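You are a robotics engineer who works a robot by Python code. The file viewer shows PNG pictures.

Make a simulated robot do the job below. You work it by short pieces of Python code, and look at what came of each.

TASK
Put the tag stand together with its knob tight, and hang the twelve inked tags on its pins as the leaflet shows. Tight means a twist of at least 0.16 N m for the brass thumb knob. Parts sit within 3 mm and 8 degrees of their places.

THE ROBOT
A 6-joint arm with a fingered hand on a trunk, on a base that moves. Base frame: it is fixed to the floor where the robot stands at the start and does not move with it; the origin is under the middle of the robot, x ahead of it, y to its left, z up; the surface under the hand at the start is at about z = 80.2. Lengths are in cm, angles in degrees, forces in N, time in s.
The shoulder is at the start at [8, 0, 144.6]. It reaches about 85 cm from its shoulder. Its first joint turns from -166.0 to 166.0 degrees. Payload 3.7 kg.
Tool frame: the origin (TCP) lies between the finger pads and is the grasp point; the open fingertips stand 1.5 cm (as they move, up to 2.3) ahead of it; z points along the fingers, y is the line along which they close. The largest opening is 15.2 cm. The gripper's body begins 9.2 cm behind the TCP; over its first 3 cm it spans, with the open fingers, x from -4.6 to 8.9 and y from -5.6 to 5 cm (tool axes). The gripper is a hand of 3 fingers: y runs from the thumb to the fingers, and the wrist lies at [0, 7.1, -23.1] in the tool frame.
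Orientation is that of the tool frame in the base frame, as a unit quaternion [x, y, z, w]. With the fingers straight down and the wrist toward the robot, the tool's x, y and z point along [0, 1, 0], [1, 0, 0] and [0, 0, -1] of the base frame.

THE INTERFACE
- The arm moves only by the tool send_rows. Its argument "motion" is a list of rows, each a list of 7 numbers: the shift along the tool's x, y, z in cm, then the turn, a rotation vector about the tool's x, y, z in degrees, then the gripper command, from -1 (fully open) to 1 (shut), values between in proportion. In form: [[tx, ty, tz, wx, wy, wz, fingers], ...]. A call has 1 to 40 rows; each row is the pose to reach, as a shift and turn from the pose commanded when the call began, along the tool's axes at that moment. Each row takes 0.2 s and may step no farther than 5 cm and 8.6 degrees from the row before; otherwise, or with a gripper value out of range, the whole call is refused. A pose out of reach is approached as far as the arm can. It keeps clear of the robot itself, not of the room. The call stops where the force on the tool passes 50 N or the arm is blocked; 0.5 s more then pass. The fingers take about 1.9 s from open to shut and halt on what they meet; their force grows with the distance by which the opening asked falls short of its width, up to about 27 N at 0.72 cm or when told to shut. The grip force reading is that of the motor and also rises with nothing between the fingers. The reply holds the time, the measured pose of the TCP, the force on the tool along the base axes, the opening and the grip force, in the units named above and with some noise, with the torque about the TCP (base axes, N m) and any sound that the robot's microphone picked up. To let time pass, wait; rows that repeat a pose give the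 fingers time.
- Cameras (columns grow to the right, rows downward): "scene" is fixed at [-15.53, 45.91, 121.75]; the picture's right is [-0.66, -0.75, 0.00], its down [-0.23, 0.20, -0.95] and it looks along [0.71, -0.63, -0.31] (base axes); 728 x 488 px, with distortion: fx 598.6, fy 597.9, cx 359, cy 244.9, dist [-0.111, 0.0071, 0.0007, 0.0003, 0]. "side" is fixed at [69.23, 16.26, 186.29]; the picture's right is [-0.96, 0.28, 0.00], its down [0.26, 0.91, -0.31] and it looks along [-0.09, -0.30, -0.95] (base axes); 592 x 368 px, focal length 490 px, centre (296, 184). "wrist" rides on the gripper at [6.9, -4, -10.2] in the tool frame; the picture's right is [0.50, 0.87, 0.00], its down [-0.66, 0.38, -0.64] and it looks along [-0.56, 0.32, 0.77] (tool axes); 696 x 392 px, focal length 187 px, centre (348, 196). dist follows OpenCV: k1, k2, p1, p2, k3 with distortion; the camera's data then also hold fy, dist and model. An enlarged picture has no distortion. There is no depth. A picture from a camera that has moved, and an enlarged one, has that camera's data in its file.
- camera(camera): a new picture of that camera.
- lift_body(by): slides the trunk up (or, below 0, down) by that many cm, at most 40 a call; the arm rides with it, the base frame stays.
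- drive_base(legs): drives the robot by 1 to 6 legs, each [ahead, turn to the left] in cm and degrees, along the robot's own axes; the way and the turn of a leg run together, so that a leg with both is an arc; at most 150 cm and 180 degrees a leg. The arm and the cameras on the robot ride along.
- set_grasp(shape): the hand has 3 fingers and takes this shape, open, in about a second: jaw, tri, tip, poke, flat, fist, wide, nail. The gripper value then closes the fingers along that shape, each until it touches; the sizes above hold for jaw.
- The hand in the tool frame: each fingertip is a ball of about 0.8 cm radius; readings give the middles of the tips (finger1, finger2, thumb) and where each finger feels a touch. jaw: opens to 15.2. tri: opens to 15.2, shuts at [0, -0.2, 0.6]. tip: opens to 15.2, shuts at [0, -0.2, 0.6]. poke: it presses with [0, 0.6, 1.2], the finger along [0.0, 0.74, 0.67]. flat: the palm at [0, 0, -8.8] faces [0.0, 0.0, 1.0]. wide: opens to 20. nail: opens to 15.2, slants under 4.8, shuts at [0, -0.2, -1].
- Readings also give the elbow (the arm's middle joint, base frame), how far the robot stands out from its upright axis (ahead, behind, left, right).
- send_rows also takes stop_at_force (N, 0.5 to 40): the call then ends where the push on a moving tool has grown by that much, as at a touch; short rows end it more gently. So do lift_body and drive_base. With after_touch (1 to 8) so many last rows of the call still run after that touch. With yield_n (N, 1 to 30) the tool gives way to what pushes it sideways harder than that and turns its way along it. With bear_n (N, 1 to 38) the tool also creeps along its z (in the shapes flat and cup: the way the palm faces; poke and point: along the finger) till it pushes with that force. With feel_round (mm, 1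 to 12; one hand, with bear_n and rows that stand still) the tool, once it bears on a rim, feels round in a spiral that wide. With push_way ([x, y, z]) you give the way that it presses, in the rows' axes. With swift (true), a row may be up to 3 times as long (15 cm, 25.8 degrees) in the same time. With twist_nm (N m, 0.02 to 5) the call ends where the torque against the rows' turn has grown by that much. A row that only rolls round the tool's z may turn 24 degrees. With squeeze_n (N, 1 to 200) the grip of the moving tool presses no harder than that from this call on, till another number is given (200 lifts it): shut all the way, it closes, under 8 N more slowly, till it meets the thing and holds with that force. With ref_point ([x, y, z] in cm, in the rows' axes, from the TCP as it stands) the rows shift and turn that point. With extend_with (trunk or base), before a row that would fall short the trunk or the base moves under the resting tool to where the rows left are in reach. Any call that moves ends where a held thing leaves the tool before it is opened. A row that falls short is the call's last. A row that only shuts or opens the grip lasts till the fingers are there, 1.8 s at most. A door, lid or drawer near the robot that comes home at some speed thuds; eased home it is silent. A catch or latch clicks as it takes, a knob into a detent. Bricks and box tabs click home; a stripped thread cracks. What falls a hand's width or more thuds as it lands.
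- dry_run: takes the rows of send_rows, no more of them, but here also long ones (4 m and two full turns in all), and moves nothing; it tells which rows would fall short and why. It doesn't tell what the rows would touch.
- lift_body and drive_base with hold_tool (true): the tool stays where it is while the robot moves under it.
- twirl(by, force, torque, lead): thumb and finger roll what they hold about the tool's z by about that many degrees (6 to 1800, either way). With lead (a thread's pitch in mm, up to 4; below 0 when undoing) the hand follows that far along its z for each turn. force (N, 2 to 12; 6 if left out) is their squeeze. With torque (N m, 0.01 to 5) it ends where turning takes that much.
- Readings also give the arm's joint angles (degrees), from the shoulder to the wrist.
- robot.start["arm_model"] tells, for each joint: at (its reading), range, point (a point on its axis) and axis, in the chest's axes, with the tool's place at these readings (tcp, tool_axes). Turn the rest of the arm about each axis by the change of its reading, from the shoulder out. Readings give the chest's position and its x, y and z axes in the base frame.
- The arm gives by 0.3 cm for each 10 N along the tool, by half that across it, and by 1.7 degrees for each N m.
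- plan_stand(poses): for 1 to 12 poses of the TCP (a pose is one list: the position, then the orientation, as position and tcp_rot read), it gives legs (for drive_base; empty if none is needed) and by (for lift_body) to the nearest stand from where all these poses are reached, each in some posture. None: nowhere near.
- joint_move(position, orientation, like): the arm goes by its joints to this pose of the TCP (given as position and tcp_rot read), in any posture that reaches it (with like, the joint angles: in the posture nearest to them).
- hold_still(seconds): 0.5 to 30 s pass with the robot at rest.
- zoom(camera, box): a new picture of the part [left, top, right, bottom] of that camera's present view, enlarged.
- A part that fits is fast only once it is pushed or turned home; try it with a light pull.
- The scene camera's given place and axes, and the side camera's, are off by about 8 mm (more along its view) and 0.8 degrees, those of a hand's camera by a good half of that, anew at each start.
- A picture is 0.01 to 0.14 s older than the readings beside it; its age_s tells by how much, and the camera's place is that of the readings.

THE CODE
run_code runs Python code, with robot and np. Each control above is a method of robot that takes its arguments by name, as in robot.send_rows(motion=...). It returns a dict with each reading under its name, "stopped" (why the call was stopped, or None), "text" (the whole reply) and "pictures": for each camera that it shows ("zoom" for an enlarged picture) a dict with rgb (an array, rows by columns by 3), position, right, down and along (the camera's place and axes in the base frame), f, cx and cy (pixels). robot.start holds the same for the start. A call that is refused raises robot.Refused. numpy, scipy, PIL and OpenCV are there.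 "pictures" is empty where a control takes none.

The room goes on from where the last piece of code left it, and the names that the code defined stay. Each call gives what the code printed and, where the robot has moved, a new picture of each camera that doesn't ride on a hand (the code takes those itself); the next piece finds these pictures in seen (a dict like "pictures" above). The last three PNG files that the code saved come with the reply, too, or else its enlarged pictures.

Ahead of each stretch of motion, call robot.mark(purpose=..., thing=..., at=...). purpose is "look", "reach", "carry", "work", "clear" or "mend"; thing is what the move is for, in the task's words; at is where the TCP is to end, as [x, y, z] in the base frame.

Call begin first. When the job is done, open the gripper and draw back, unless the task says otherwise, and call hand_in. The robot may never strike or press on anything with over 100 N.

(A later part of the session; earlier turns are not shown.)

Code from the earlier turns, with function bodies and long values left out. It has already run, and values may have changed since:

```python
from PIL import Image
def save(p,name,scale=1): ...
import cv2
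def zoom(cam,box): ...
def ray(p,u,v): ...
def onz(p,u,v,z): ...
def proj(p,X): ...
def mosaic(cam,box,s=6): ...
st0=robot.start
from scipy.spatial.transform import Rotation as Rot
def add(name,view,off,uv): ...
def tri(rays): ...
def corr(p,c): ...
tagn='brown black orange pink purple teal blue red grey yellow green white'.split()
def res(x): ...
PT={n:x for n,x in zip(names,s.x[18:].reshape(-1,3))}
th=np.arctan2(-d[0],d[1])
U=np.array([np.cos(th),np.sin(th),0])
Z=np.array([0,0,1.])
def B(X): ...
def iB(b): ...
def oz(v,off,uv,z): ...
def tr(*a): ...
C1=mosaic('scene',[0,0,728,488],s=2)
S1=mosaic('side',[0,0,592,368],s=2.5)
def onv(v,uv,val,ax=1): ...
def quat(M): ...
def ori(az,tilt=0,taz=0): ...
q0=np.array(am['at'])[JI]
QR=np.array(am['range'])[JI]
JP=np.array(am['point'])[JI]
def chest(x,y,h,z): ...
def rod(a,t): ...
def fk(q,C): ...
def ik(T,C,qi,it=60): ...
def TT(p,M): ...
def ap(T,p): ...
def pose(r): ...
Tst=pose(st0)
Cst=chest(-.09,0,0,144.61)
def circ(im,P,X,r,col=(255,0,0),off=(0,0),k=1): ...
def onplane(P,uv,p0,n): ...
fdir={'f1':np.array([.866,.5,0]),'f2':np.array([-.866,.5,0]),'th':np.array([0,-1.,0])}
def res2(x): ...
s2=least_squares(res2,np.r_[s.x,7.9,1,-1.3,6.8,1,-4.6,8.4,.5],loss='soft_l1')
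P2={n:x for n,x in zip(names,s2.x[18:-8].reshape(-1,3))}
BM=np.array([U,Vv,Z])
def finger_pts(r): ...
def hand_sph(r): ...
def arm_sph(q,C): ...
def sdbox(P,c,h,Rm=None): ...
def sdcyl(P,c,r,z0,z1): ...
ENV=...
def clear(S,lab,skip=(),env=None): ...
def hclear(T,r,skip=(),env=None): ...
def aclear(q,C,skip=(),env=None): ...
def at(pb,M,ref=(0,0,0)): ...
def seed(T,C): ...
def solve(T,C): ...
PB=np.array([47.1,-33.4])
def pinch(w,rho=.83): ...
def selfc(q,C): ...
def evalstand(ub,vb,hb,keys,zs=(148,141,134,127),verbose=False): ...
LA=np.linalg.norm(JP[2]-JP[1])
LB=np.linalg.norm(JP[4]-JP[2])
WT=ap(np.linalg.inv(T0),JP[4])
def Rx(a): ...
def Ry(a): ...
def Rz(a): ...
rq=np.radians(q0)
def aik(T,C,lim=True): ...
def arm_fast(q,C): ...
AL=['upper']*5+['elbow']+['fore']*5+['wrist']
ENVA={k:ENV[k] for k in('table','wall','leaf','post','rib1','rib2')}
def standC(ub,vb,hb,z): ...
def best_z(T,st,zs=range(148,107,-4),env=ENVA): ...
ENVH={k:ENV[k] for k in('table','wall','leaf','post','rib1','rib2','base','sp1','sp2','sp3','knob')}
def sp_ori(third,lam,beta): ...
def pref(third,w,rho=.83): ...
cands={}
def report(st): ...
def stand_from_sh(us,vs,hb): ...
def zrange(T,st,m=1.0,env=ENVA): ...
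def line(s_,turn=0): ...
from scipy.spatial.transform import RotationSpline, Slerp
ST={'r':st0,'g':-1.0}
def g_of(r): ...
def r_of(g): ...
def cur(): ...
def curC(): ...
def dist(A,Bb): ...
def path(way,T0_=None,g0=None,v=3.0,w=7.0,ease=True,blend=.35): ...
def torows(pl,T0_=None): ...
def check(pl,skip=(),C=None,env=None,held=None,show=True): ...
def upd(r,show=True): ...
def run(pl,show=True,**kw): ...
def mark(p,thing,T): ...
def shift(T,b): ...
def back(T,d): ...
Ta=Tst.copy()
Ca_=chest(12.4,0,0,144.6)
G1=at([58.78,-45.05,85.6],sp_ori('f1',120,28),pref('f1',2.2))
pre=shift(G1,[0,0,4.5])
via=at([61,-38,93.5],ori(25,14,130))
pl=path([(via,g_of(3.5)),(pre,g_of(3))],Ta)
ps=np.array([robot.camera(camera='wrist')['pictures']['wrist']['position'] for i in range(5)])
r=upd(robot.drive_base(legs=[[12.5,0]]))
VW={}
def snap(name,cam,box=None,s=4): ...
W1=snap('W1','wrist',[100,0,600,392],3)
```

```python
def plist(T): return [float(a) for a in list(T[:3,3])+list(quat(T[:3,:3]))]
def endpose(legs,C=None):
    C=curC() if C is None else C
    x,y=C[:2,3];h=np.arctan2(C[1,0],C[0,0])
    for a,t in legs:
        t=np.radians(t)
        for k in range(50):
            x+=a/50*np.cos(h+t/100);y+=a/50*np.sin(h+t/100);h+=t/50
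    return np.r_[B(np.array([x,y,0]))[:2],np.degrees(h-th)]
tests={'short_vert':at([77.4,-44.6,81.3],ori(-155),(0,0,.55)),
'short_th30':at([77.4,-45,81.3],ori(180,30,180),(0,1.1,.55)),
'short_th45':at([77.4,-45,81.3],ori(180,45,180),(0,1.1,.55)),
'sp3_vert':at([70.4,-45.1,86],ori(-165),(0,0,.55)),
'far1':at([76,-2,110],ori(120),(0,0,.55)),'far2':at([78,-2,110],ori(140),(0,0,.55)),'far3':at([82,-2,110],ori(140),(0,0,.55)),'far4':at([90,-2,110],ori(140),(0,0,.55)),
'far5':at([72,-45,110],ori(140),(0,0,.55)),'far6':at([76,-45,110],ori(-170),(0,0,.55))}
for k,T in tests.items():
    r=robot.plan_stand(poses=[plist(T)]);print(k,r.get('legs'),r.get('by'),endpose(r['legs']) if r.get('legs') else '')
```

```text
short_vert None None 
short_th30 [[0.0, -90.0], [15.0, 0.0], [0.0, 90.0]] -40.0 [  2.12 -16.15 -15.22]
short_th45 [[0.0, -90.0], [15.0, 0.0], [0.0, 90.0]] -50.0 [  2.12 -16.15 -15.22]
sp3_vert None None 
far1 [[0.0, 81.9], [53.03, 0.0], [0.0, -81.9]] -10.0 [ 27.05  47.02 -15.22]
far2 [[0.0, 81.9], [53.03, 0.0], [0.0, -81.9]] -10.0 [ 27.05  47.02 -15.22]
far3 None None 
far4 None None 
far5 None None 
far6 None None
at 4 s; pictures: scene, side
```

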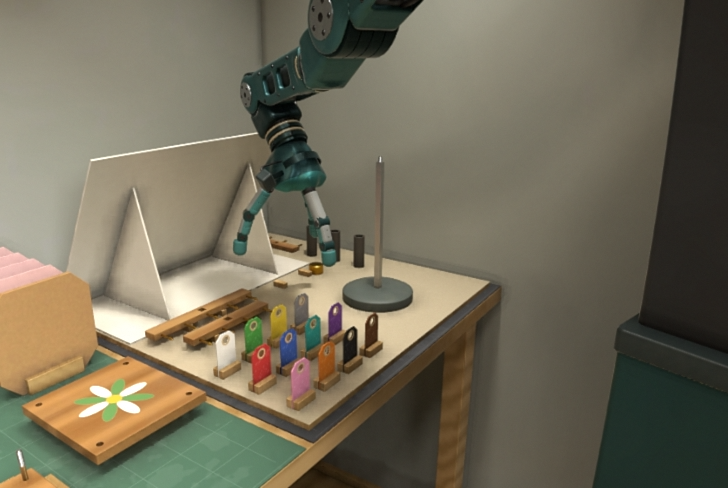

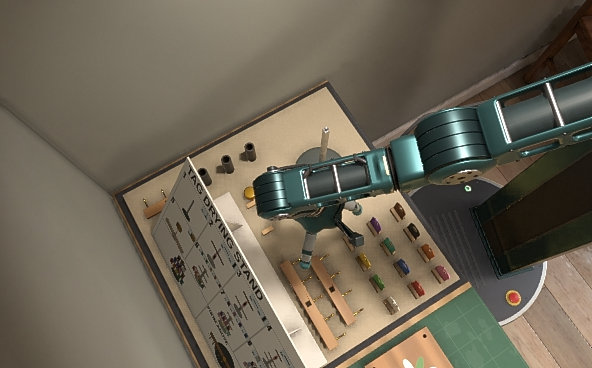

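```python
def aik2(T,C):
    q=aik(T,C,False)
    if q is None:return []
    w=lambda a:(a+180)%360-180
    qb=q.copy();qb[3]=w(q[3]+180);qb[4]=-q[4];qb[5]=w(q[5]+180)
    return [a for a in(q,qb) if ((a>QR[:,0]+2)&(a<QR[:,1]-2)).all()]
def zr(T,st,m=1.0,env=ENVA,zs=range(100,149,2)):
    ok=[];best=None
    for z in zs:
        C=standC(*st,z)
        for q in aik2(T,C):
            if q[2]<18:continue
            S,sc=arm_fast(q,C);c=min(clear(S,AL,env=env)[0][0],sc)
            if c>m:
                ok.append(z)
                if best is None or c>best[0]:best=(c,z,q.round().astype(int).tolist())
    return (ok[0],ok[-1],best) if ok else None
ENVB=dict(ENVA);ENVB['b1']=('b',[45.85,-33.4,88.9],[2.4,10.1,.6]);ENVB['b2']=('b',[45.85,-33.4,96.5],[2.4,7.9,.6]);ENVB['post']=('c',[47.1,-33.4],1.1,82,105.2)
for st in [(5.5,-1.7,-15.2),(5,-16,-15),(5,-20.5,-15),(5,-20.5,-35)]:
  print('STAND',st)
  for third in('th','f1','f2'):
    for beta in(24,32,40,50,60):
      best=None
      for gam in(-6,0,6):
       for yaw in(-8,0,8):
        az={'th':180,'f1':-60,'f2':60}[third]
        M=Rot.from_rotvec(Z*np.radians(yaw)).as_matrix()@Rot.from_rotvec(U*np.radians(gam)).as_matrix()@ori(az,beta,180)
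        T=at([77.3,-45,81.35],M,pref(third,2.2))
        hc=hclear(T,2.7,['table','sp1','sp2','sp3','leafbase'],ENVH)[0]
        if hc[0]<.3:continue
        r=zr(T,st,env=ENVB,m=0)
        if r and(best is None or min(r[2][0],hc[0])>best[0]):best=(min(r[2][0],hc[0]),gam,yaw,hc,r)
      if best:print('  ',third,beta,best)
```

```text
STAND (5.5, -1.7, -15.2)
STAND (5, -16, -15)
STAND (5, -20.5, -15)
STAND (5, -20.5, -35)
at 4 s; pictures: none, as the robot has not moved
```

```python
st=(5,-20.5,-25)
for third in('th','f1','f2'):
    for beta in(24,35,50):
      for gam in(-6,0,6):
        az={'th':180,'f1':-60,'f2':60}[third]
        M=Rot.from_rotvec(U*np.radians(gam)).as_matrix()@ori(az,beta,180)
        T=at([77.3,-45,81.35],M,pref(third,2.2))
        hc=hclear(T,2.7,['table','sp1','sp2','sp3','leafbase'],ENVH)[0]
        r=zr(T,st,env=ENVA,m=-9)
        print(third,beta,gam,hc,B(ap(T,WT)).round(1),r and (r[0],r[1],round(r[2][0],1),r[2][1:]))
```

```text
th 24 -6 (1.35, 'wall', 'cam') [ 62.3 -43.  100.4] (100, 128, -2.7, (112, [-4, 50, 65, 20, -54, 153]))
th 24 0 (0.0, 'wall', 'cam') [ 62.3 -45.  100.5] (100, 126, -1.5, (116, [-2, 49, 57, 28, -48, 150]))
th 24 6 (-1.28, 'wall', 'cam') [ 62.3 -47.  100.4] (100, 124, -0.7, (120, [0, 51, 45, 39, -42, 142]))
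th 35 -6 (1.33, 'wall', 'cam') [ 58.9 -43.3  97.2] (100, 130, -1.2, (120, [-2, 39, 62, 39, -33, 134]))
th 35 0 (0.0, 'wall', 'cam') [ 58.9 -45.   97.3] (100, 128, -0.4, (124, [-1, 41, 50, 56, -29, 121]))
th 35 6 (-1.25, 'wall', 'cam') [ 58.9 -46.7  97.2] (100, 128, 0.4, (124, [1, 43, 45, 63, -30, 120]))
th 50 -6 (1.23, 'wall', 'cam') [ 55.4 -43.9  91.9] (102, 128, 0.5, (118, [0, 32, 67, 70, -27, 106]))
th 50 0 (0.0, 'wall', 'cam') [ 55.4 -45.   92. ] (102, 128, 1.1, (122, [1, 34, 56, 90, -26, 89]))
th 50 6 (-1.15, 'wall', 'cam') [ 55.4 -46.1  91.9] (102, 128, 1.7, (120, [2, 34, 59, 83, -27, 103]))
f1 24 -6 (-0.49, 'leaf', 'cam') [ 71.9 -48.6 105.3] None
f1 24 0 (-0.89, 'leaf', 'cam') [ 71.9 -51.1 104.8] None
f1 24 6 (-1.48, 'wall', 'neck') [ 71.9 -53.5 104. ] None
f1 35 -6 (1.59, 'rib1', 'cam') [ 67.6 -48.8 103.9] None
f1 35 0 (0.67, 'wall', 'neck') [ 67.6 -51.1 103.4] None
f1 35 6 (-1.33, 'wall', 'neck') [ 67.6 -53.4 102.6] None
f1 50 -6 (1.71, 'rib1', 'cam') [ 62.2 -49.1 100.6] (100, 124, -0.1, (100, [2, 65, 59, 39, -110, 35]))
f1 50 0 (0.67, 'wall', 'neck') [ 62.2 -51.1 100.1] (100, 120, -2.1, (100, [4, 66, 55, 45, -109, 36]))
f1 50 6 (-1.02, 'wall', 'neck') [ 62.2 -53.   99.3] (100, 116, -4.0, (100, [5, 68, 49, 51, -107, 36]))
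f2 24 -6 (-2.05, 'leaf', 'neck') [ 71.9 -36.5 104. ] None
f2 24 0 (-2.33, 'leaf', 'neck') [ 71.9 -38.9 104.8] None
f2 24 6 (-1.44, 'leaf', 'neck') [ 71.9 -41.4 105.3] None
f2 35 -6 (2.0, 'leaf', 'neck') [ 67.6 -36.6 102.6] (100, 122, -5.2, (100, [-12, 69, 55, -36, -99, -77]))
f2 35 0 (1.73, 'leaf', 'neck') [ 67.6 -38.9 103.4] (100, 122, -5.5, (100, [-10, 71, 52, -30, -100, -76]))
f2 35 6 (1.9, 'leaf', 'neck') [ 67.6 -41.2 103.9] (100, 120, -4.9, (100, [-8, 73, 48, -24, -100, -75]))
f2 50 -6 (3.83, 'leaf', 'f24') [ 62.2 -37.   99.3] (100, 130, -4.4, (122, [-10, 42, 57, -34, -65, -55]))
f2 50 0 (3.91, 'wall', 'th4') [ 62.2 -38.9 100.1] (100, 130, -4.5, (126, [-8, 43, 47, -30, -58, -53]))
f2 50 6 (3.59, 'wall', 'palm') [ 62.2 -40.9 100.6] (100, 130, -3.7, (108, [-6, 51, 71, -19, -90, -68]))
at 4 s; pictures: none, as the robot has not moved
```

```python
def drawbox(im,P,T,lo,hi,col=(255,0,0)):
    c=np.array([[x,y,z] for x in(lo[0],hi[0]) for y in(lo[1],hi[1]) for z in(lo[2],hi[2])]);uv=proj(P,ap(T,c))
    for i in range(8):
        for j in range(i):
            if bin(i^j).count('1')==1:cv2.line(im,tuple(np.int32(uv[i]*16)),tuple(np.int32(uv[j]*16)),col,1,cv2.LINE_AA,4)
cs2=s2.x[:18].reshape(3,6)
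Ff=TT(ap(Cst,JP[4]),Rz(-rq[0])@Ry(-(rq[1]+rq[2]-np.pi/2))@Rx(rq[3]));Fe=TT(ap(Cst,JP[4]),Rz(-rq[0])@Ry(-(rq[1]+rq[2]-np.pi/2)))
im=C1['rgb'].copy();im2=S1['rgb'].copy()
for I,P in((im,corr(C1,cs2[1])),(im2,corr(S1,cs2[0]))):
    drawbox(I,P,Ff,[-17.8,-3.2,-3.2],[3.2,3.2,3.2]);drawbox(I,P,Fe,[-27,-4.2,-4],[-18.5,4.2,5],(255,255,0))
a=cv2.resize(im[0:330,480:940],None,fx=2,fy=2,interpolation=cv2.INTER_CUBIC);b=cv2.resize(im2[220:560,700:1360],(920,474),interpolation=cv2.INTER_CUBIC)
Image.fromarray(np.vstack([a,b])).save('a.png')
S2=snap('S2','side',[400,140,592,340],4);save(S2,'b.png')
```

```text
at 4 s; pictures: a.png, b.png
```

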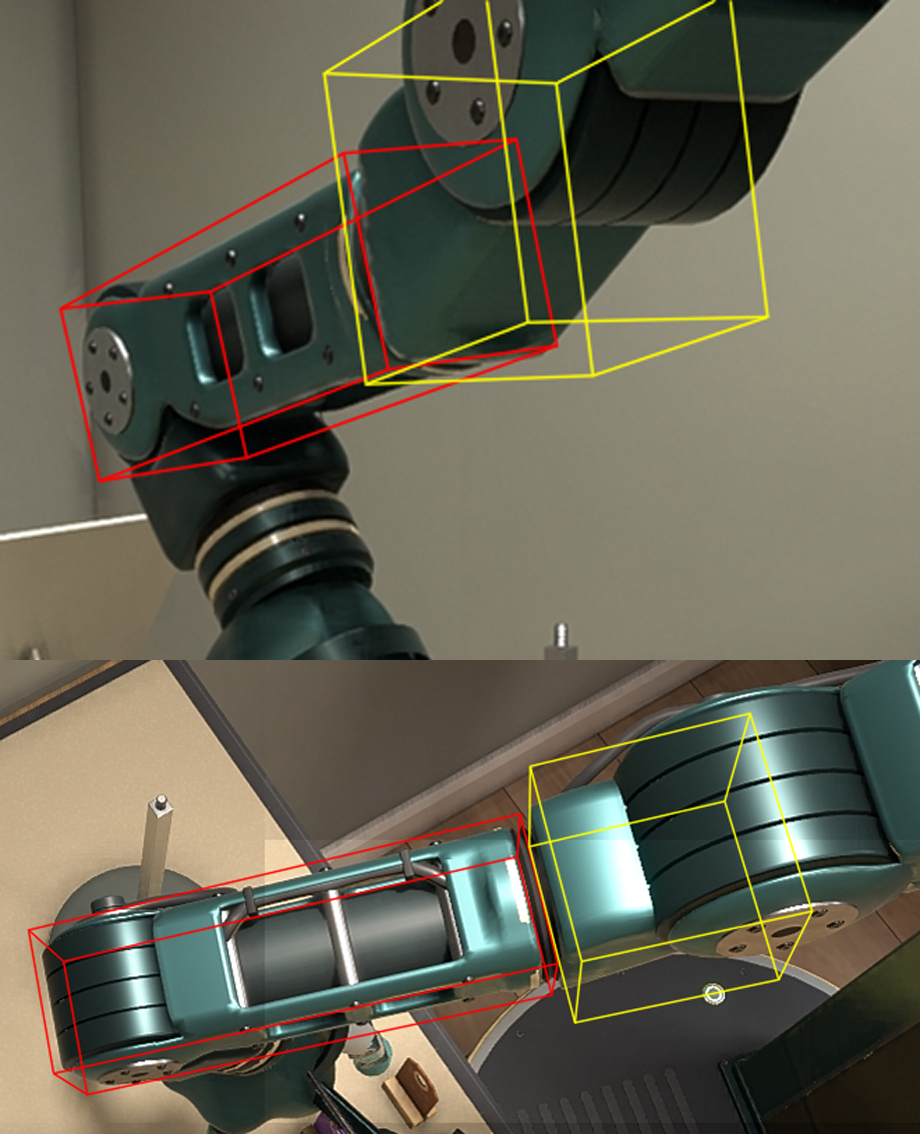

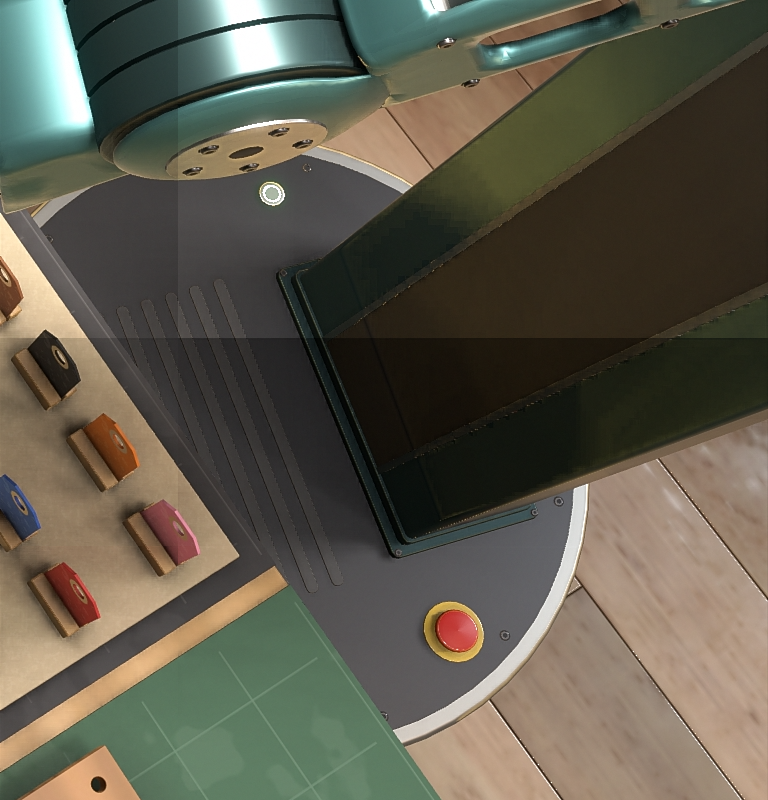

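```python
P1=corr(S1,cs2[0]);P2_=corr(S2,cs2[0])
X=tri([(P1['position'],ray(P1,1329,729)),(P2_['position']-[6.4,0,0],ray(P2_,457,631))]);print(X)
zz=X[2]-2
print([np.round(np.linalg.norm(onz(P2_,*uv,zz)[:2]-[6.3,0]),1) for uv in[(30,215),(320,148),(410,187),(589,490),(560,620),(480,710),(405,743)]],[onz(P2_,*uv,zz)[:2]-[6.3,0] for uv in[(277,275),(397,556),(538,517)]])
RA=np.array([6.5]*5+[5.6,5.0,4.2,4.1,4.1,4.1,4.4])
def arm_fast(q,C):
    a=-np.radians(q[0]);e=np.array([np.cos(a),np.sin(a),0])
    def dv(t):t=np.radians(t);return e*np.cos(t)+Z*np.sin(t)
    sh=JP[1];el=sh+LA*dv(q[1]-84.13);wr=el+LB*dv(q[1]+q[2]-97.65);f=dv(q[1]+q[2]-90);fo=wr-17.79*f
    P=np.array([sh+(el-sh)*t for t in(0,.25,.5,.75,1)]+[fo-6*f,fo-3*f]+[fo+(wr-fo)*t for t in np.linspace(0,1,10)])
    Rr=np.array([6.5]*5+[5.4,5.2]+[4.3]+[4.1]*8+[4.4])
    sc=(sdbox(P[1:],np.array([-11.5,0,-40]),np.array([7,13,80]))-Rr[1:]).min()
    return np.c_[ap(C,P),Rr],sc
AL=['upper']*5+['elbow']*2+['fore']*9+['wrist']
for st in [(5,-20.5,-25),(3.5,-22,-45),(2,-23.5,-60),(1.5,-25,-75)]:
  print('STAND',st)
  for beta in(24,28,35):
    for gam in(-3,0,3):
        M=Rot.from_rotvec(U*np.radians(gam)).as_matrix()@ori(180,beta,180)
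        T=at([77.3,-45,81.35],M,pref('th',2.2))
        r=zr(T,st,env=ENVA,m=-9,zs=range(104,135));r2=zr(T,st,env=ENVB,m=-9,zs=range(104,135))
        print('  ',beta,gam,r and (r[1],round(r[2][0],1),r[2][1:]),r2 and (round(r2[2][0],1),r2[2][1]))
```

```text
[-10.46  18.98  20.06]
[np.float64(27.4), np.float64(29.3), np.float64(29.5), np.float64(29.2), np.float64(28.7), np.float64(27.7), np.float64(26.6)] [array([ -8.4 , -13.89]), array([-8.87, 12.03]), array([-21.79,  12.18])]
STAND (5, -20.5, -25)
   24 -3 (128, -0.9, (124, [-3, 48, 42, 35, -33, 137])) (-1.3, 125)
   24 0 (127, -0.6, (123, [-2, 49, 43, 37, -35, 138])) (-1.0, 125)
   24 3 (126, -0.2, (123, [-1, 50, 40, 41, -36, 136])) (-0.6, 125)
   28 -3 (129, -0.4, (124, [-3, 45, 47, 40, -31, 133])) (-0.8, 127)
   28 0 (128, 0.1, (123, [-2, 45, 48, 41, -34, 135])) (-0.3, 127)
   28 3 (128, 0.5, (123, [-1, 47, 45, 45, -34, 133])) (-0.0, 127)
   35 -3 (130, 0.4, (123, [-1, 40, 54, 50, -29, 125])) (-0.1, 130)
   35 0 (129, 0.9, (129, [-1, 46, 28, 89, -23, 84])) (-0.7, 129)
   35 3 (129, 1.4, (120, [0, 41, 58, 47, -35, 134])) (-0.0, 129)
STAND (3.5, -22, -45)
   24 -3 (124, 0.6, (121, [-28, 53, 39, 28, -32, 146])) (0.1, 124)
   24 0 (124, 1.0, (121, [-27, 54, 37, 32, -32, 144])) (0.5, 123)
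   24 3 (123, 1.4, (120, [-26, 55, 37, 34, -34, 145])) (1.0, 123)
   28 -3 (126, 1.1, (122, [-27, 49, 42, 34, -28, 140])) (0.6, 126)
   28 0 (125, 1.7, (121, [-26, 50, 43, 35, -31, 142])) (0.6, 125)
   28 3 (125, 2.1, (121, [-26, 51, 41, 39, -31, 140])) (1.4, 125)
   35 -3 (127, 1.8, (118, [-27, 44, 58, 34, -31, 142])) (-1.1, 127)
   35 0 (127, 2.3, (123, [-26, 45, 44, 53, -24, 124])) (-0.7, 127)
   35 3 (126, 2.9, (121, [-25, 45, 48, 48, -27, 132])) (-1.3, 126)
STAND (2, -23.5, -60)
   24 -3 (118, 1.7, (117, [-46, 62, 29, 23, -29, 151])) (-0.4, 118)
   24 0 (117, 2.2, (116, [-45, 62, 29, 26, -31, 151])) (-0.9, 117)
   24 3 (116, 2.7, (116, [-45, 64, 25, 32, -30, 148])) (-1.4, 116)
   28 -3 (121, 2.2, (117, [-46, 56, 38, 25, -29, 150])) (0.4, 121)
   28 0 (120, 2.8, (118, [-45, 57, 33, 32, -27, 146])) (-0.2, 120)
   28 3 (119, 3.3, (118, [-44, 59, 30, 37, -27, 143])) (-0.6, 119)
   35 -3 (123, 2.7, (111, [-45, 51, 58, 23, -36, 154])) (-1.7, 123)
   35 0 (123, 3.3, (114, [-45, 50, 52, 29, -32, 150])) (-1.1, 123)
   35 3 (122, 3.9, (118, [-44, 51, 42, 42, -25, 139])) (-1.6, 122)
STAND (1.5, -25, -75)
   24 -3 (110, 2.6, (110, [-64, 71, 23, 17, -31, 158])) (-2.7, 110)
   24 0 (109, 3.1, (109, [-63, 72, 22, 20, -32, 158])) (-2.8, 109)
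   24 3 (108, 3.6, (108, [-62, 75, 19, 24, -33, 156])) (-2.7, 108)
   28 -3 (115, 3.0, (110, [-64, 64, 37, 17, -34, 159])) (-1.2, 115)
   28 0 (114, 3.6, (114, [-63, 66, 24, 28, -24, 150])) (-1.8, 114)
   28 3 (113, 3.9, (105, [-62, 67, 40, 20, -41, 162])) (-2.1, 113)
   35 -3 (119, 3.4, (107, [-63, 58, 52, 18, -36, 160])) (-1.9, 108)
   35 0 (118, 4.0, (108, [-62, 57, 50, 21, -35, 159])) (-1.7, 108)
   35 3 (118, 4.0, (108, [-62, 58, 49, 24, -35, 159])) (-1.5, 109)
at 4 s; pictures: none, as the robot has not moved
```

```python
def okr(T,st,env=ENVA,m=1.0):
    r=zr(T,st,m,env,zs=range(106,149,2));return r and r[:2]
cands={}
for third,beta in [('f1',28),('f1',38),('th',28)]:
    for nm,c in [('sp1',[58.75,-45.1,85.5]),('sp2',[64.6,-45.1,85.5]),('sp3',[70.4,-45.1,85.5])]:
        L_=[]
        for lam in range(60,240,15):
            T=at(c,sp_ori(third,lam,beta),pref(third,2.2))
            sk={'sp1':['sp1'],'sp2':['sp1','sp2'],'sp3':['sp1','sp2','sp3']}[nm]
            if min(hclear(T,2.7,sk,ENVH)[0][0],clear(np.array([list(ap(T,WT))+[4.4]]),['w'],env=ENVH)[0][0])>.7:L_.append((lam,[T]))
        cands[third,beta,nm]=L_
    cands[third,beta,'post']=[(lam,[at([*PB,z],sp_ori(third,lam,beta),pref(third,2.2)) for z in(111.5,87)]) for lam in range(90,271,30)]
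for nm,c in [('sp1',[58.75,-45.1,86.2]),('sp2',[64.6,-45.1,86.2]),('sp3',[70.4,-45.1,86.2]),('knob',[63.4,-37.4,81.5])]:
    L_=[]
    for az in range(-180,180,15):
        T=at(c,ori(az),(0,0,.55))
        if min(hclear(T,2.6,['sp1','sp2','sp3','knob','table'],ENVH)[0][0],clear(np.array([list(ap(T,WT))+[4.4]]),['w'],env=ENVH)[0][0])>.7:L_.append((az,[T]))
    cands['c',0,nm]=L_
cands['c',0,'post']=[(az,[at([*PB,112],ori(az),(0,0,.55))]) for az in range(-180,180,30)]
cands['c',0,'barL']=[(az,[at([65.2,-9.7+6.7*sg,82],ori(az),(0,0,.55)),at([PB[0],PB[1]+6.7*sg,107],ori(az),(0,0,.55)),at([PB[0],PB[1]+6.7*sg,88.8],ori(az),(0,0,.55))]) for az,sg in[(120,1),(-120,-1)]]
cands['c',0,'knobtop']=[(az,[at([*PB,106],ori(az),(0,0,.55))]) for az in range(-180,180,15)]
for st in [(6.05,-1.7,-15.2),(3,-22,-45)]:
    print('STAND',st)
    for k,L_ in cands.items():
        out=[]
        for lam,Ts in L_:
            r=[okr(T,st) for T in Ts]
            if all(r):out.append(f"{lam}:"+'/'.join(f'{a}-{b}' for a,b in r))
        print('  ',k,' '.join(out))
```

```text
STAND (6.05, -1.7, -15.2)
   ('f1', 28, 'sp1') 90:110-122 105:114-132 120:120-138
   ('f1', 28, 'sp2') 105:106-120 120:112-130 135:116-136
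   ('f1', 28, 'sp3') 135:108-124 150:112-130
   ('f1', 28, 'post') 120:138-148/120-148 150:134-148/118-148 180:132-148/114-148 210:128-132/126-148 240:134-148/110-146
   ('f1', 38, 'sp1') 90:112-124 120:122-138
   ('f1', 38, 'sp2') 105:112-122 120:118-132 135:122-136
   ('f1', 38, 'sp3') 120:110-120 135:116-128 150:118-132
   ('f1', 38, 'post') 120:124-148/120-148 150:132-148/114-148 180:126-148/108-148 210:114-148/106-148 240:106-148/110-140
   ('th', 28, 'sp1') 135:134-134 165:132-132 180:128-130 195:126-126 210:120-120
   ('th', 28, 'sp2') 
   ('th', 28, 'sp3') 
   ('th', 28, 'post') 
   ('c', 0, 'sp1') -165:124-128 -150:112-122 75:126-126 90:130-130 105:132-134
   ('c', 0, 'sp2') 105:118-118
   ('c', 0, 'sp3') 
   ('c', 0, 'knob') 75:106-122 90:106-126 105:110-130 120:112-132 135:114-134
   ('c', 0, 'post') -180:144-148 90:144-148 120:142-148
   ('c', 0, 'barL') 120:120-142/140-148/122-148
   ('c', 0, 'knobtop') -180:138-148 -165:140-148 -150:144-148 60:148-148 75:142-148 90:138-148 105:136-148 120:136-148 150:146-148 165:136-148
STAND (3, -22, -45)
   ('f1', 28, 'sp1') 
   ('f1', 28, 'sp2') 
   ('f1', 28, 'sp3') 
   ('f1', 28, 'post') 150:144-148/120-148 180:142-148/118-148 210:142-148/118-148 240:134-136/128-148 270:140-148/116-148
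   ('f1', 38, 'sp1') 120:114-140
   ('f1', 38, 'sp2') 105:120-120 120:106-132
   ('f1', 38, 'sp3') 
   ('f1', 38, 'post') 150:132-148/112-148 180:144-148/120-148 210:142-148/118-148 240:124-136/110-148
   ('th', 28, 'sp1') 60:134-134 75:136-138 90:138-140 105:138-142 120:138-144 135:136-146 150:136-146 165:136-146 180:136-146 195:134-144 210:132-144
   ('th', 28, 'sp2') 105:132-132 120:134-134 135:134-136 150:132-138 165:130-138 180:130-138 195:128-136 210:126-134
   ('th', 28, 'sp3') 180:124-124 195:120-122 210:110-116
   ('th', 28, 'post') 
   ('c', 0, 'sp1') -165:106-146 -150:108-144 45:130-130 60:134-134 75:136-138 90:138-142 105:140-144
   ('c', 0, 'sp2') -165:106-138 -150:106-136 90:130-130 105:134-134
   ('c', 0, 'sp3') -165:106-126 -150:106-120
   ('c', 0, 'knob') -150:138-138 -135:136-136 -120:118-132
   ('c', 0, 'post') -150:146-148 150:146-148
   ('c', 0, 'barL') 
   ('c', 0, 'knobtop') -165:140-148 -150:140-148 -135:144-148 -120:148-148 105:148-148 120:144-148 135:140-148 150:140-148
at 4 s; pictures: none, as the robot has not moved
```

```python
stA=(6.05,-1.7,-15.2)
ENVC=dict(ENVA);ENVC['b1']=ENVB['b1']
ENVD=dict(ENVB)
for third in('th','f2','f1'):
  for lam in(145,150,155,160,165):
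    for beta in(28,35,42,50):
        az={'th':lam,'f1':lam+120,'f2':lam-120}[third]
        T=at([77.5,-45,81.35],ori(az,beta,lam),pref(third,2.4))
        hc=hclear(T,2.8,['table','sp3','leafbase'],ENVH)[0]
        r=zr(T,stA,env=ENVC,m=-1,zs=range(100,135));r2=zr(T,stA,env=ENVD,m=-3,zs=range(100,135))
        if r and hc[0]>0:print(third,lam,beta,hc,B(ap(T,WT)).round(1),(r[0],r[1],round(r[2][0],1),r[2][1:]),r2 and round(r2[2][0],1))
```

```text
th 145 35 (1.79, 'leaf', 'palm') [ 62.4 -34.5  97.3] (115, 116, 2.5, (115, [17, 61, 29, -11, -14, -169])) -2.5
th 145 42 (2.77, 'leaf', 'palm') [ 61.  -33.4  94.9] (115, 118, 2.5, (118, [17, 56, 27, -77, -3, -102])) -1.8
th 145 50 (2.32, 'sp2', 'palm') [ 59.6 -32.5  92. ] (117, 119, 1.2, (119, [17, 53, 25, 14, 13, 167])) -1.2
th 150 35 (2.05, 'leaf', 'palm') [ 61.6 -35.8  97.3] (113, 116, 1.3, (114, [19, 60, 32, 12, -17, 167])) -2.8
th 150 42 (2.66, 'sp2', 'palm') [ 60.  -34.9  94.9] (115, 118, 1.2, (117, [19, 55, 32, 41, -6, 138])) -2.0
th 150 50 (1.73, 'sp2', 'palm') [ 58.6 -34.1  92. ] (117, 119, 1.0, (119, [19, 53, 25, 162, -13, 18])) -1.4
th 155 28 (0.98, 'wall', 'cam') [ 62.7 -38.1  99.4] (105, 109, 0.3, (108, [20, 71, 25, 19, -30, 160])) None
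th 155 35 (1.62, 'wall', 'cam') [ 60.8 -37.2  97.3] (111, 115, 0.1, (113, [20, 60, 33, 29, -21, 150])) -2.2
th 155 42 (2.26, 'wall', 'cam') [ 59.2 -36.5  94.9] (114, 118, -0.2, (115, [21, 54, 37, 49, -14, 130])) -1.8
th 155 50 (1.22, 'sp2', 'palm') [ 57.7 -35.8  92. ] (117, 119, -0.5, (119, [21, 55, 19, 144, -19, 34])) -1.1
th 160 28 (0.68, 'wall', 'cam') [ 62.2 -39.4  99.4] (103, 107, -0.7, (103, [21, 74, 28, 25, -38, 154])) None
f2 160 50 (0.25, 'knob', 'cam') [ 65.4 -34.1 100.1] (103, 109, 3.7, (109, [15, 72, 22, -32, -65, -49])) -2.5
f2 165 50 (0.5, 'sp2', 'cam') [ 64.5 -35.2 100.1] (104, 110, 2.9, (110, [17, 71, 23, -29, -62, -55])) -2.7
at 4 s; pictures: none, as the robot has not moved
```

```python
ZP=[88.75,96.35,103.95]
HANG={'red':(0,8.94),'orange':(0,4.47),'yellow':(0,0),'green':(0,-4.47),'teal':(0,-8.94),'blue':(1,6.7),'purple':(1,2.235),'pink':(1,-2.235),'brown':(1,-6.7),'black':(2,4.47),'grey':(2,0),'white':(2,-4.47)}
TAG={n:B((PT[n]+P2[n])/2) for n in tagn}
ENVS={k:ENV[k] for k in('table','wall','leaf','base')}
ENVS['post']=('c',list(PB),1.1,82,104.5);ENVS['knob']=('c',list(PB),1.4,104.5,106.3)
for i,(z,hl) in enumerate(zip(ZP,(10.1,7.9,5.65))):ENVS['bar%d'%i]=('b',[PB[0],PB[1],z],[1.1,hl,.6])
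for n,(i,dv) in HANG.items():ENVS['pin'+n]=('b',[PB[0]-2.37,PB[1]+dv,ZP[i]],[1.27,.22,.22])
def jr(T,st):
    out=[]
    for z in range(116,149,2):
        C=standC(*st,z);q=aik(T,C)
        if q is None or q[2]<20 or abs(q[5])>168 or q[4]<-112 or q[4]>-12:continue
        S,sc=arm_fast(q,C)
        if min(sc,clear(S,AL,env=ENVA)[0][0])>1:out.append((z,q[5]))
    return f"{out[0][0]}-{out[-1][0]}({out[-1][1]:.0f})" if out else '--'
for third in('th','f1','f2'):
    for beta in(15,25):
        print(third,beta,'hand clearance',[ (n,hclear(at([PB[0]-2.3,PB[1]+HANG[n][1],ZP[HANG[n][0]]-.6],sp_ori(third,180,beta),pref(third,3.3)),2.9,env=ENVS)[0]) for n in('yellow','green','pink','grey')])
for st in [stA,(0,0,-15.2),(-6,1.6,-15.2),(-4,-12,-45),(-10,-8,-45)]:
    print('STAND',st)
    for third,beta in[('th',25),('f1',10),('f1',25),('f2',25)]:
        print('  ',third,beta,'pick',[jr(at([*TAG[n][:2],84.8],sp_ori(third,180,beta),pref(third,3.3)),st) for n in('pink','brown','white','grey')],
          'hang',[jr(at([PB[0]-3,PB[1]+HANG[n][1],ZP[HANG[n][0]]-.6],sp_ori(third,180,beta),pref(third,3.3)),st) for n in('red','teal','blue','brown','black','white')])
```

```text
th 15 hand clearance [('yellow', (-0.67, 'pingrey', 'neck')), ('green', (-0.67, 'pinwhite', 'neck')), ('pink', (-0.09, 'pingrey', 'f10')), ('grey', (0.15, 'bar2', 'f19'))]
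th 25 hand clearance [('yellow', (0.15, 'bar0', 'f19')), ('green', (0.15, 'bar0', 'f19')), ('pink', (0.15, 'bar1', 'f19')), ('grey', (0.15, 'bar2', 'f19'))]
f1 15 hand clearance [('yellow', (-0.09, 'pinpink', 'th0')), ('green', (-0.09, 'pinbrown', 'th0')), ('pink', (-0.09, 'pingrey', 'f20')), ('grey', (0.15, 'bar2', 'th9'))]
f1 25 hand clearance [('yellow', (0.15, 'bar0', 'th9')), ('green', (0.15, 'bar0', 'th9')), ('pink', (0.15, 'bar1', 'th9')), ('grey', (0.15, 'bar2', 'th9'))]
f2 15 hand clearance [('yellow', (-1.74, 'post', 'cam')), ('green', (-0.09, 'pinbrown', 'f10')), ('pink', (-0.09, 'pingrey', 'th0')), ('grey', (0.15, 'bar2', 'th9'))]
f2 25 hand clearance [('yellow', (-2.17, 'post', 'cam')), ('green', (-0.07, 'bar2', 'cam')), ('pink', (0.15, 'bar1', 'th9')), ('grey', (0.15, 'bar2', 'th9'))]
STAND (6.05, -1.7, -15.2)
   th 25 pick ['--', '142-148(-34)', '144-148(6)', '142-148(-22)'] hang ['146-148(-40)', '138-148(-55)', '--', '146-148(-58)', '--', '--']
   f1 10 pick ['128-130(-106)', '--', '124-148(-87)', '120-148(-115)'] hang ['120-148(-145)', '--', '128-148(-154)', '--', '134-148(-160)', '--']
   f1 25 pick ['--', '--', '116-148(-66)', '116-148(-98)'] hang ['122-148(-155)', '116-148(161)', '126-148(-160)', '116-130(-168)', '130-148(-162)', '124-140(-167)']
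   f2 25 pick ['--', '134-148(43)', '118-148(75)', '120-148(56)'] hang ['136-148(51)', '136-144(35)', '144-148(64)', '144-148(49)', '--', '--']
STAND (0, 0, -15.2)
   th 25 pick ['144-148(4)', '144-148(-30)', '142-148(2)', '140-148(-20)'] hang ['144-148(-36)', '134-144(-49)', '--', '144-148(-51)', '--', '--']
   f1 10 pick ['124-148(-86)', '120-148(-124)', '120-148(-90)', '116-148(-114)'] hang ['118-148(-140)', '116-124(-168)', '124-148(-149)', '116-148(-166)', '132-148(-156)', '124-148(-164)']
   f1 25 pick ['124-126(-103)', '124-124(-142)', '116-148(-70)', '116-148(-97)'] hang ['116-148(-142)', '116-148(166)', '120-148(-151)', '116-138(-167)', '126-148(-155)', '118-148(-166)']
   f2 25 pick ['--', '128-148(50)', '116-148(74)', '116-148(55)'] hang ['128-148(53)', '128-138(45)', '136-148(65)', '138-148(45)', '146-148(77)', '146-148(66)']
STAND (-6, 1.6, -15.2)
   th 25 pick ['144-148(-0)', '142-148(-27)', '140-148(-0)', '138-146(-19)'] hang ['142-148(-32)', '128-134(-48)', '148-148(-37)', '138-144(-47)', '--', '148-148(-48)']
   f1 10 pick ['122-148(-92)', '118-148(-122)', '116-148(-88)', '116-148(-108)'] hang ['116-148(-135)', '116-146(-158)', '120-148(-145)', '116-148(-160)', '126-148(-152)', '116-148(-160)']
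   f1 25 pick ['118-148(-70)', '116-148(-111)', '116-148(-70)', '116-148(-91)'] hang ['116-148(-133)', '116-134(-167)', '116-148(-144)', '116-148(-168)', '120-148(-150)', '116-148(-161)']
   f2 25 pick ['118-148(70)', '122-148(52)', '116-148(69)', '116-148(47)'] hang ['122-148(51)', '118-130(54)', '130-148(64)', '128-142(50)', '138-148(75)', '136-148(61)']
STAND (-4, -12, -45)
   th 25 pick ['142-148(29)', '144-148(3)', '136-146(20)', '140-148(2)'] hang ['146-148(-11)', '140-148(-33)', '--', '--', '--', '--']
   f1 10 pick ['130-148(-69)', '122-148(-90)', '118-146(-67)', '116-148(-86)'] hang ['120-148(-108)', '116-148(-136)', '128-148(-121)', '122-148(-140)', '134-148(-133)', '130-148(-143)']
   f1 25 pick ['122-148(-51)', '116-148(-68)', '116-148(-44)', '116-148(-68)'] hang ['116-148(-91)', '116-148(-135)', '120-148(-109)', '116-148(-137)', '128-148(-123)', '124-148(-138)']
   f2 25 pick ['116-148(116)', '118-148(72)', '116-148(92)', '116-148(71)'] hang ['116-148(71)', '122-148(49)', '124-148(83)', '128-148(69)', '132-148(93)', '136-148(85)']
STAND (-10, -8, -45)
   th 25 pick ['142-148(19)', '142-148(-4)', '134-140(14)', '136-142(-3)'] hang ['142-148(-14)', '134-142(-32)', '--', '144-148(-32)', '--', '--']
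   f1 10 pick ['124-148(-75)', '118-148(-96)', '116-142(-73)', '116-146(-86)'] hang ['116-148(-109)', '116-148(-129)', '120-148(-123)', '116-148(-138)', '128-148(-134)', '122-148(-142)']
   f1 25 pick ['116-148(-56)', '116-148(-75)', '116-144(-56)', '116-148(-61)'] hang ['116-148(-94)', '116-148(-129)', '116-148(-114)', '116-148(-136)', '122-148(-126)', '116-148(-138)']
   f2 25 pick ['116-148(95)', '116-148(68)', '116-148(67)', '116-148(54)'] hang ['116-148(66)', '116-142(52)', '120-148(79)', '120-148(61)', '128-148(89)', '128-148(79)']
at 4 s; pictures: none, as the robot has not moved
```

```python
def hand_sph(r):
    S=[];lab=[]
    rs=[r]*3 if np.isscalar(r) else r
    for (f,e),rr in zip(fdir.items(),rs):
        for i,p in enumerate(finger_pts(rr)): S.append(list(e*p[0]+[0,0,p[1]])+[1.05 if i<8 else .85]);lab.append(f+str(i))
    for a in range(0,360,20):
        rr=3.3+.35*np.cos(3*np.radians(a-30));S.append([rr*np.cos(np.radians(a)),rr*np.sin(np.radians(a)),-10.5,1.5]);lab.append('palm')
    S+=[[0,0,-12.8,4.0],[0,1.5,-15.8,3.3],[0,3.3,-18.3,3.5],[0,5,-20.6,4.0],[7.4,-4.3,-10.9,1.7],[5,-2.9,-11.5,1.2]];lab+=['body','neck','neck','neck','cam','cam']
    return np.array(S),lab
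G=at([64.6,-45.1,85.6],sp_ori('f1',135,28),pref('f1',2.2))
C2=curC();C2[2,3]=134.6
print(aik(G,C2),aik(at([*PB,112],sp_ori('f1',150,28),pref('f1',2.2)),C2),aik(at([*PB,112],sp_ori('f1',135,28),pref('f1',2.2)),C2))
pre=shift(G,[-.5,.5,13.5])
pl=path([(pre,g_of(3.0))])
o,bad=check(pl)
for dz in(3,6,10):
    C=curC();C[2,3]-=dz;check([(shift(pre,[0,0,-dz]),g_of(3))],C=C)
check(path([(G,None)],shift(pre,[0,0,-10]),g_of(3),v=1),C=C2)
d=robot.dry_run(motion=torows(pl));print(d['text'])
```

```text
[ 15.37  45.23  32.96 -59.31 -54.42 -69.85] [  20.53   27.82  138.52  -31.45 -110.25 -143.13] [  13.18   29.33  134.12  -50.65 -111.93 -136.46]
rows 15 unreach [1, 2, 3] clear [(1.53, 'post', 'cam', 9), (3.41, 'post', 'th', 5), (4.72, 'leaf', 'f2', 14), (5.72, 'grey', 'th', 0), (5.94, 'wall', 'th', 14)]
  qmin [   6.   40.   19.  -53. -112.  -82.] qmax [ 15.  55.  51.  -8. -62. -10.] maxstep [ 2.  3.  7. 22.  9. 21.]
rows 1 unreach [] clear [(5.94, 'wall', 'th', 0), (6.19, 'leaf', 'f2', 0), (7.16, 'sp1', 'f1', 0), (8.26, 'post', 'fore', 0), (11.3, 'leaf', 'wrist', 0)]
  qmin [ 15.  40.  51. -53. -62. -82.] qmax [ 15.  40.  51. -53. -62. -82.] maxstep 
rows 1 unreach [] clear [(4.51, 'sp1', 'f1', 0), (4.64, 'sp2', 'f1', 0), (5.94, 'wall', 'th', 0), (6.16, 'post', 'fore', 0), (10.07, 'leaf', 'wrist', 0)]
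  qmin [ 15.  40.  51. -53. -62. -82.] qmax [ 15.  40.  51. -53. -62. -82.] maxstep 
rows 1 unreach [] clear [(2.1, 'sp2', 'f2', 0), (2.22, 'sp1', 'f1', 0), (3.58, 'sp3', 'f2', 0), (4.28, 'post', 'fore', 0), (9.3, 'leaf', 'wrist', 0)]
  qmin [ 15.  40.  51. -53. -62. -82.] qmax [ 15.  40.  51. -53. -62. -82.] maxstep 
rows 6 unreach [] clear [(0.3, 'sp2', 'th', 5), (0.45, 'sp2', 'f2', 4), (1.8, 'sp1', 'th', 5), (2.02, 'sp1', 'f1', 2), (2.12, 'sp3', 'f2', 5)]
  qmin [ 15.  40.  33. -59. -61. -81.] qmax [ 15.  45.  49. -53. -54. -70.] maxstep [0. 1. 4. 2. 2. 3.]
every row is in reach
fingertips at the last pose, as now bent (base frame): [[66.2, -22.0, 94.6], [79.5, -21.2, 100.5], [72.2, -33.9, 100.5]]
at 4 s; pictures: scene, side
```

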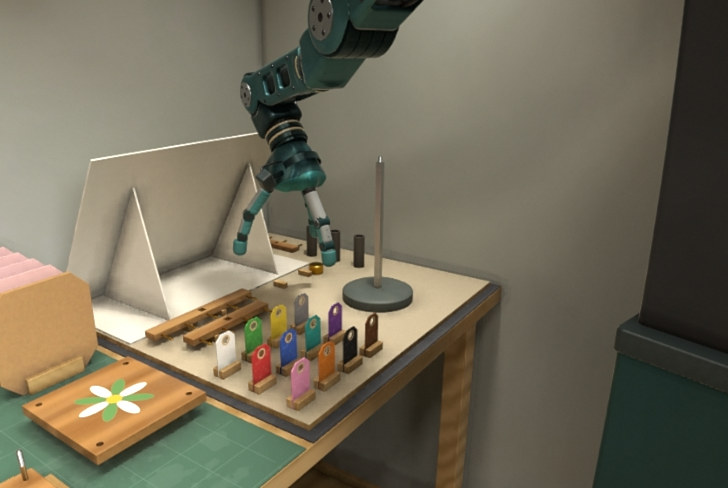

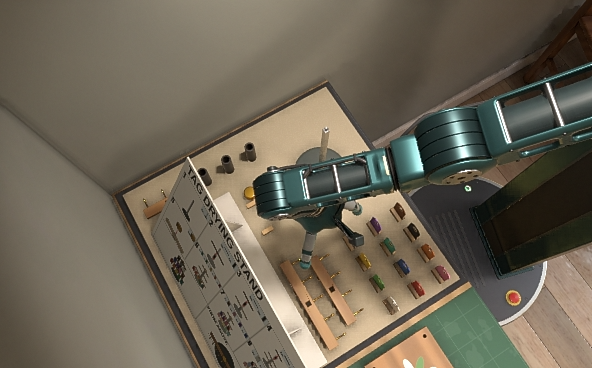

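```python
via=at([61.5,-32,99],ori(20,12,150),pref('f1',2.2))
pl=path([(via,g_of(4.5)),(pre,g_of(3.0))])
o,bad=check(pl)
if o[0][0]>1.8 and not [b for b in bad if b>0]:
    mark('reach','first spacer',G)
    run(pl)
    W2=snap('W2','wrist',[150,40,560,330],3)
    C2_=snap('C2','scene',[260,140,420,290],6)
    r=upd(robot.lift_body(by=-10))
    print(r['fingertips'],dist(cur(),shift(pre,[0,0,-10])))
    W3=snap('W3','wrist',[150,40,560,330],3)
    save(W2,'a.png');save(W3,'b.png')
```

```text
rows 16 unreach [0, 1, 2] clear [(2.73, 'post', 'cam', 10), (4.1, 'leaf', 'f2', 10), (5.41, 'post', 'th', 4), (5.87, 'grey', 'th', 0), (5.94, 'wall', 'th', 15)]
  qmin [   7.   40.   35.  -53. -114.  -82.] qmax [ 15.  51.  51. -22. -62. -31.] maxstep [1. 1. 3. 4. 6. 7.]
at 4 s; pictures: none, as the robot has not moved
```

```python
via=at([62.5,-32,99],ori(22,22,165),pref('f1',2.2))
pl=path([(via,g_of(4.5)),(pre,g_of(3.0))])
o,bad=check(pl)
print([aik(T,curC(),False)[[2,4]].round() for T,g in pl[:5]])
if o[0][0]>1.8 and not [b for b in bad if b>0]:
    mark('reach','first spacer',G)
    run(pl)
    W2=snap('W2','wrist',[150,40,560,330],3)
    C2_=snap('C2','scene',[260,140,420,290],6)
    r=upd(robot.lift_body(by=-10))
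    print(r['fingertips'],dist(cur(),shift(pre,[0,0,-10])))
    W3=snap('W3','wrist',[150,40,560,330],3)
    save(W2,'a.png');save(W3,'b.png')
```

```text
rows 16 unreach [0, 1, 2, 3] clear [(2.12, 'post', 'cam', 10), (4.0, 'leaf', 'f2', 10), (5.53, 'post', 'th', 4), (5.68, 'grey', 'th', 0), (5.94, 'wall', 'th', 15)]
  qmin [   8.   40.   51.  -53. -113.  -82.] qmax [ 15.  42.  58. -23. -62. -38.] maxstep [1. 1. 3. 4. 6. 6.]
[array([  30., -116.]), array([  38., -118.]), array([  45., -117.]), array([  50., -116.]), array([  54., -113.])]
at 4 s; pictures: none, as the robot has not moved
```

```python
def jway(Ta,Tb,ga,gb,C=None,n=8,bump=(0,0,0),qa=None,qb=None):
    C=curC() if C is None else C
    qa=aik(Ta,C,False) if qa is None else qa;qb=aik(Tb,C,False) if qb is None else qb
    out=[]
    for t in np.linspace(0,1,n+1)[1:]:
        T=fk(qa+(qb-qa)*t,C)[0] if t<1 else Tb
        out.append((shift(T,np.array(bump)*np.sin(np.pi*t)),ga+(gb-ga)*t))
    return out
for bump in[(0,0,0),(1.5,0,2),(2,0,3)]:
    pl=path(jway(cur(),pre,-1,g_of(3),bump=bump));o,bad=check(pl)
    print([aik(T,curC(),False)[[2,4]].round() for T,g in pl[:4]])
```

```text
rows 16 unreach [] clear [(2.4, 'post', 'cam', 9), (4.56, 'leaf', 'f2', 12), (4.9, 'post', 'th', 4), (5.04, 'grey', 'th', 0), (5.69, 'rib1', 'f2', 6)]
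  qmin [   7.   40.   25.  -53. -112.  -82.] qmax [ 15.  50.  51.  -7. -62. -10.] maxstep [1. 1. 2. 4. 4. 6.]
[array([  25., -112.]), array([  27., -109.]), array([  29., -105.]), array([  31., -101.])]
rows 16 unreach [] clear [(3.23, 'leaf', 'f2', 10), (3.58, 'post', 'cam', 10), (4.86, 'rib1', 'f2', 6), (5.2, 'grey', 'th', 0), (5.94, 'wall', 'th', 15)]
  qmin [   7.   40.   24.  -53. -112.  -82.] qmax [ 15.  51.  51.  -7. -62. -10.] maxstep [1. 1. 2. 4. 4. 5.]
[array([  24., -112.]), array([  25., -108.]), array([  26., -105.]), array([  28., -101.])]
rows 16 unreach [] clear [(2.55, 'leaf', 'f2', 9), (3.93, 'post', 'cam', 10), (4.65, 'rib1', 'f2', 6), (5.28, 'grey', 'th', 0), (5.94, 'wall', 'th', 15)]
  qmin [   7.   40.   24.  -53. -113.  -82.] qmax [ 15.  52.  51.  -7. -62. -10.] maxstep [1. 1. 2. 4. 4. 5.]
[array([  24., -113.]), array([  25., -109.]), array([  27., -106.]), array([  28., -102.])]
at 4 s; pictures: none, as the robot has not moved
```

```python
pl=path(jway(cur(),pre,-1,g_of(3),bump=(1.2,0,1.5)))
mark('reach','first spacer',G)
run(pl)
print(dist(cur(),pre))
W2=snap('W2','wrist',[150,40,560,330],3)
C2_=snap('C2','scene',[260,140,420,290],6)
r=upd(robot.lift_body(by=-10))
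print(r['fingertips'],dist(cur(),shift(pre,[0,0,-10])))
W3=snap('W3','wrist',[150,40,560,330],3)
save(W2,'a.png');save(W3,'b.png')
```

```text
t 7.6 B [ 63.13 -43.72  99.01] F [ 0.5  -0.45  0.  ] open 4.32 gf 0.1 q [15.3, 39.9, 0.0, 51.3, -52.4, -61.7, -82.5] zc 144.56 ["joints allow a turn about the tool's z of: [40.0, -60.0]", 'stops so far: 1']
(np.float64(0.10813995096959401), np.float64(0.451697411494382))
t 9.4 B [ 63.16 -43.61  88.9 ] F [ 0.14 -0.25 -0.5 ] open 4.44 gf 0.0 q [15.3, 40.0, 0.0, 51.0, -52.5, -61.6, -82.2] zc 134.64 ['stops so far: 1']
[[2.6, 1.54, 0.61], [-2.65, 1.47, 0.54], [0.06, -2.98, 0.61]] (np.float64(0.20883249717902866), np.float64(0.32756536368327244))
at 9 s; pictures: scene, side, a.png, b.png
```

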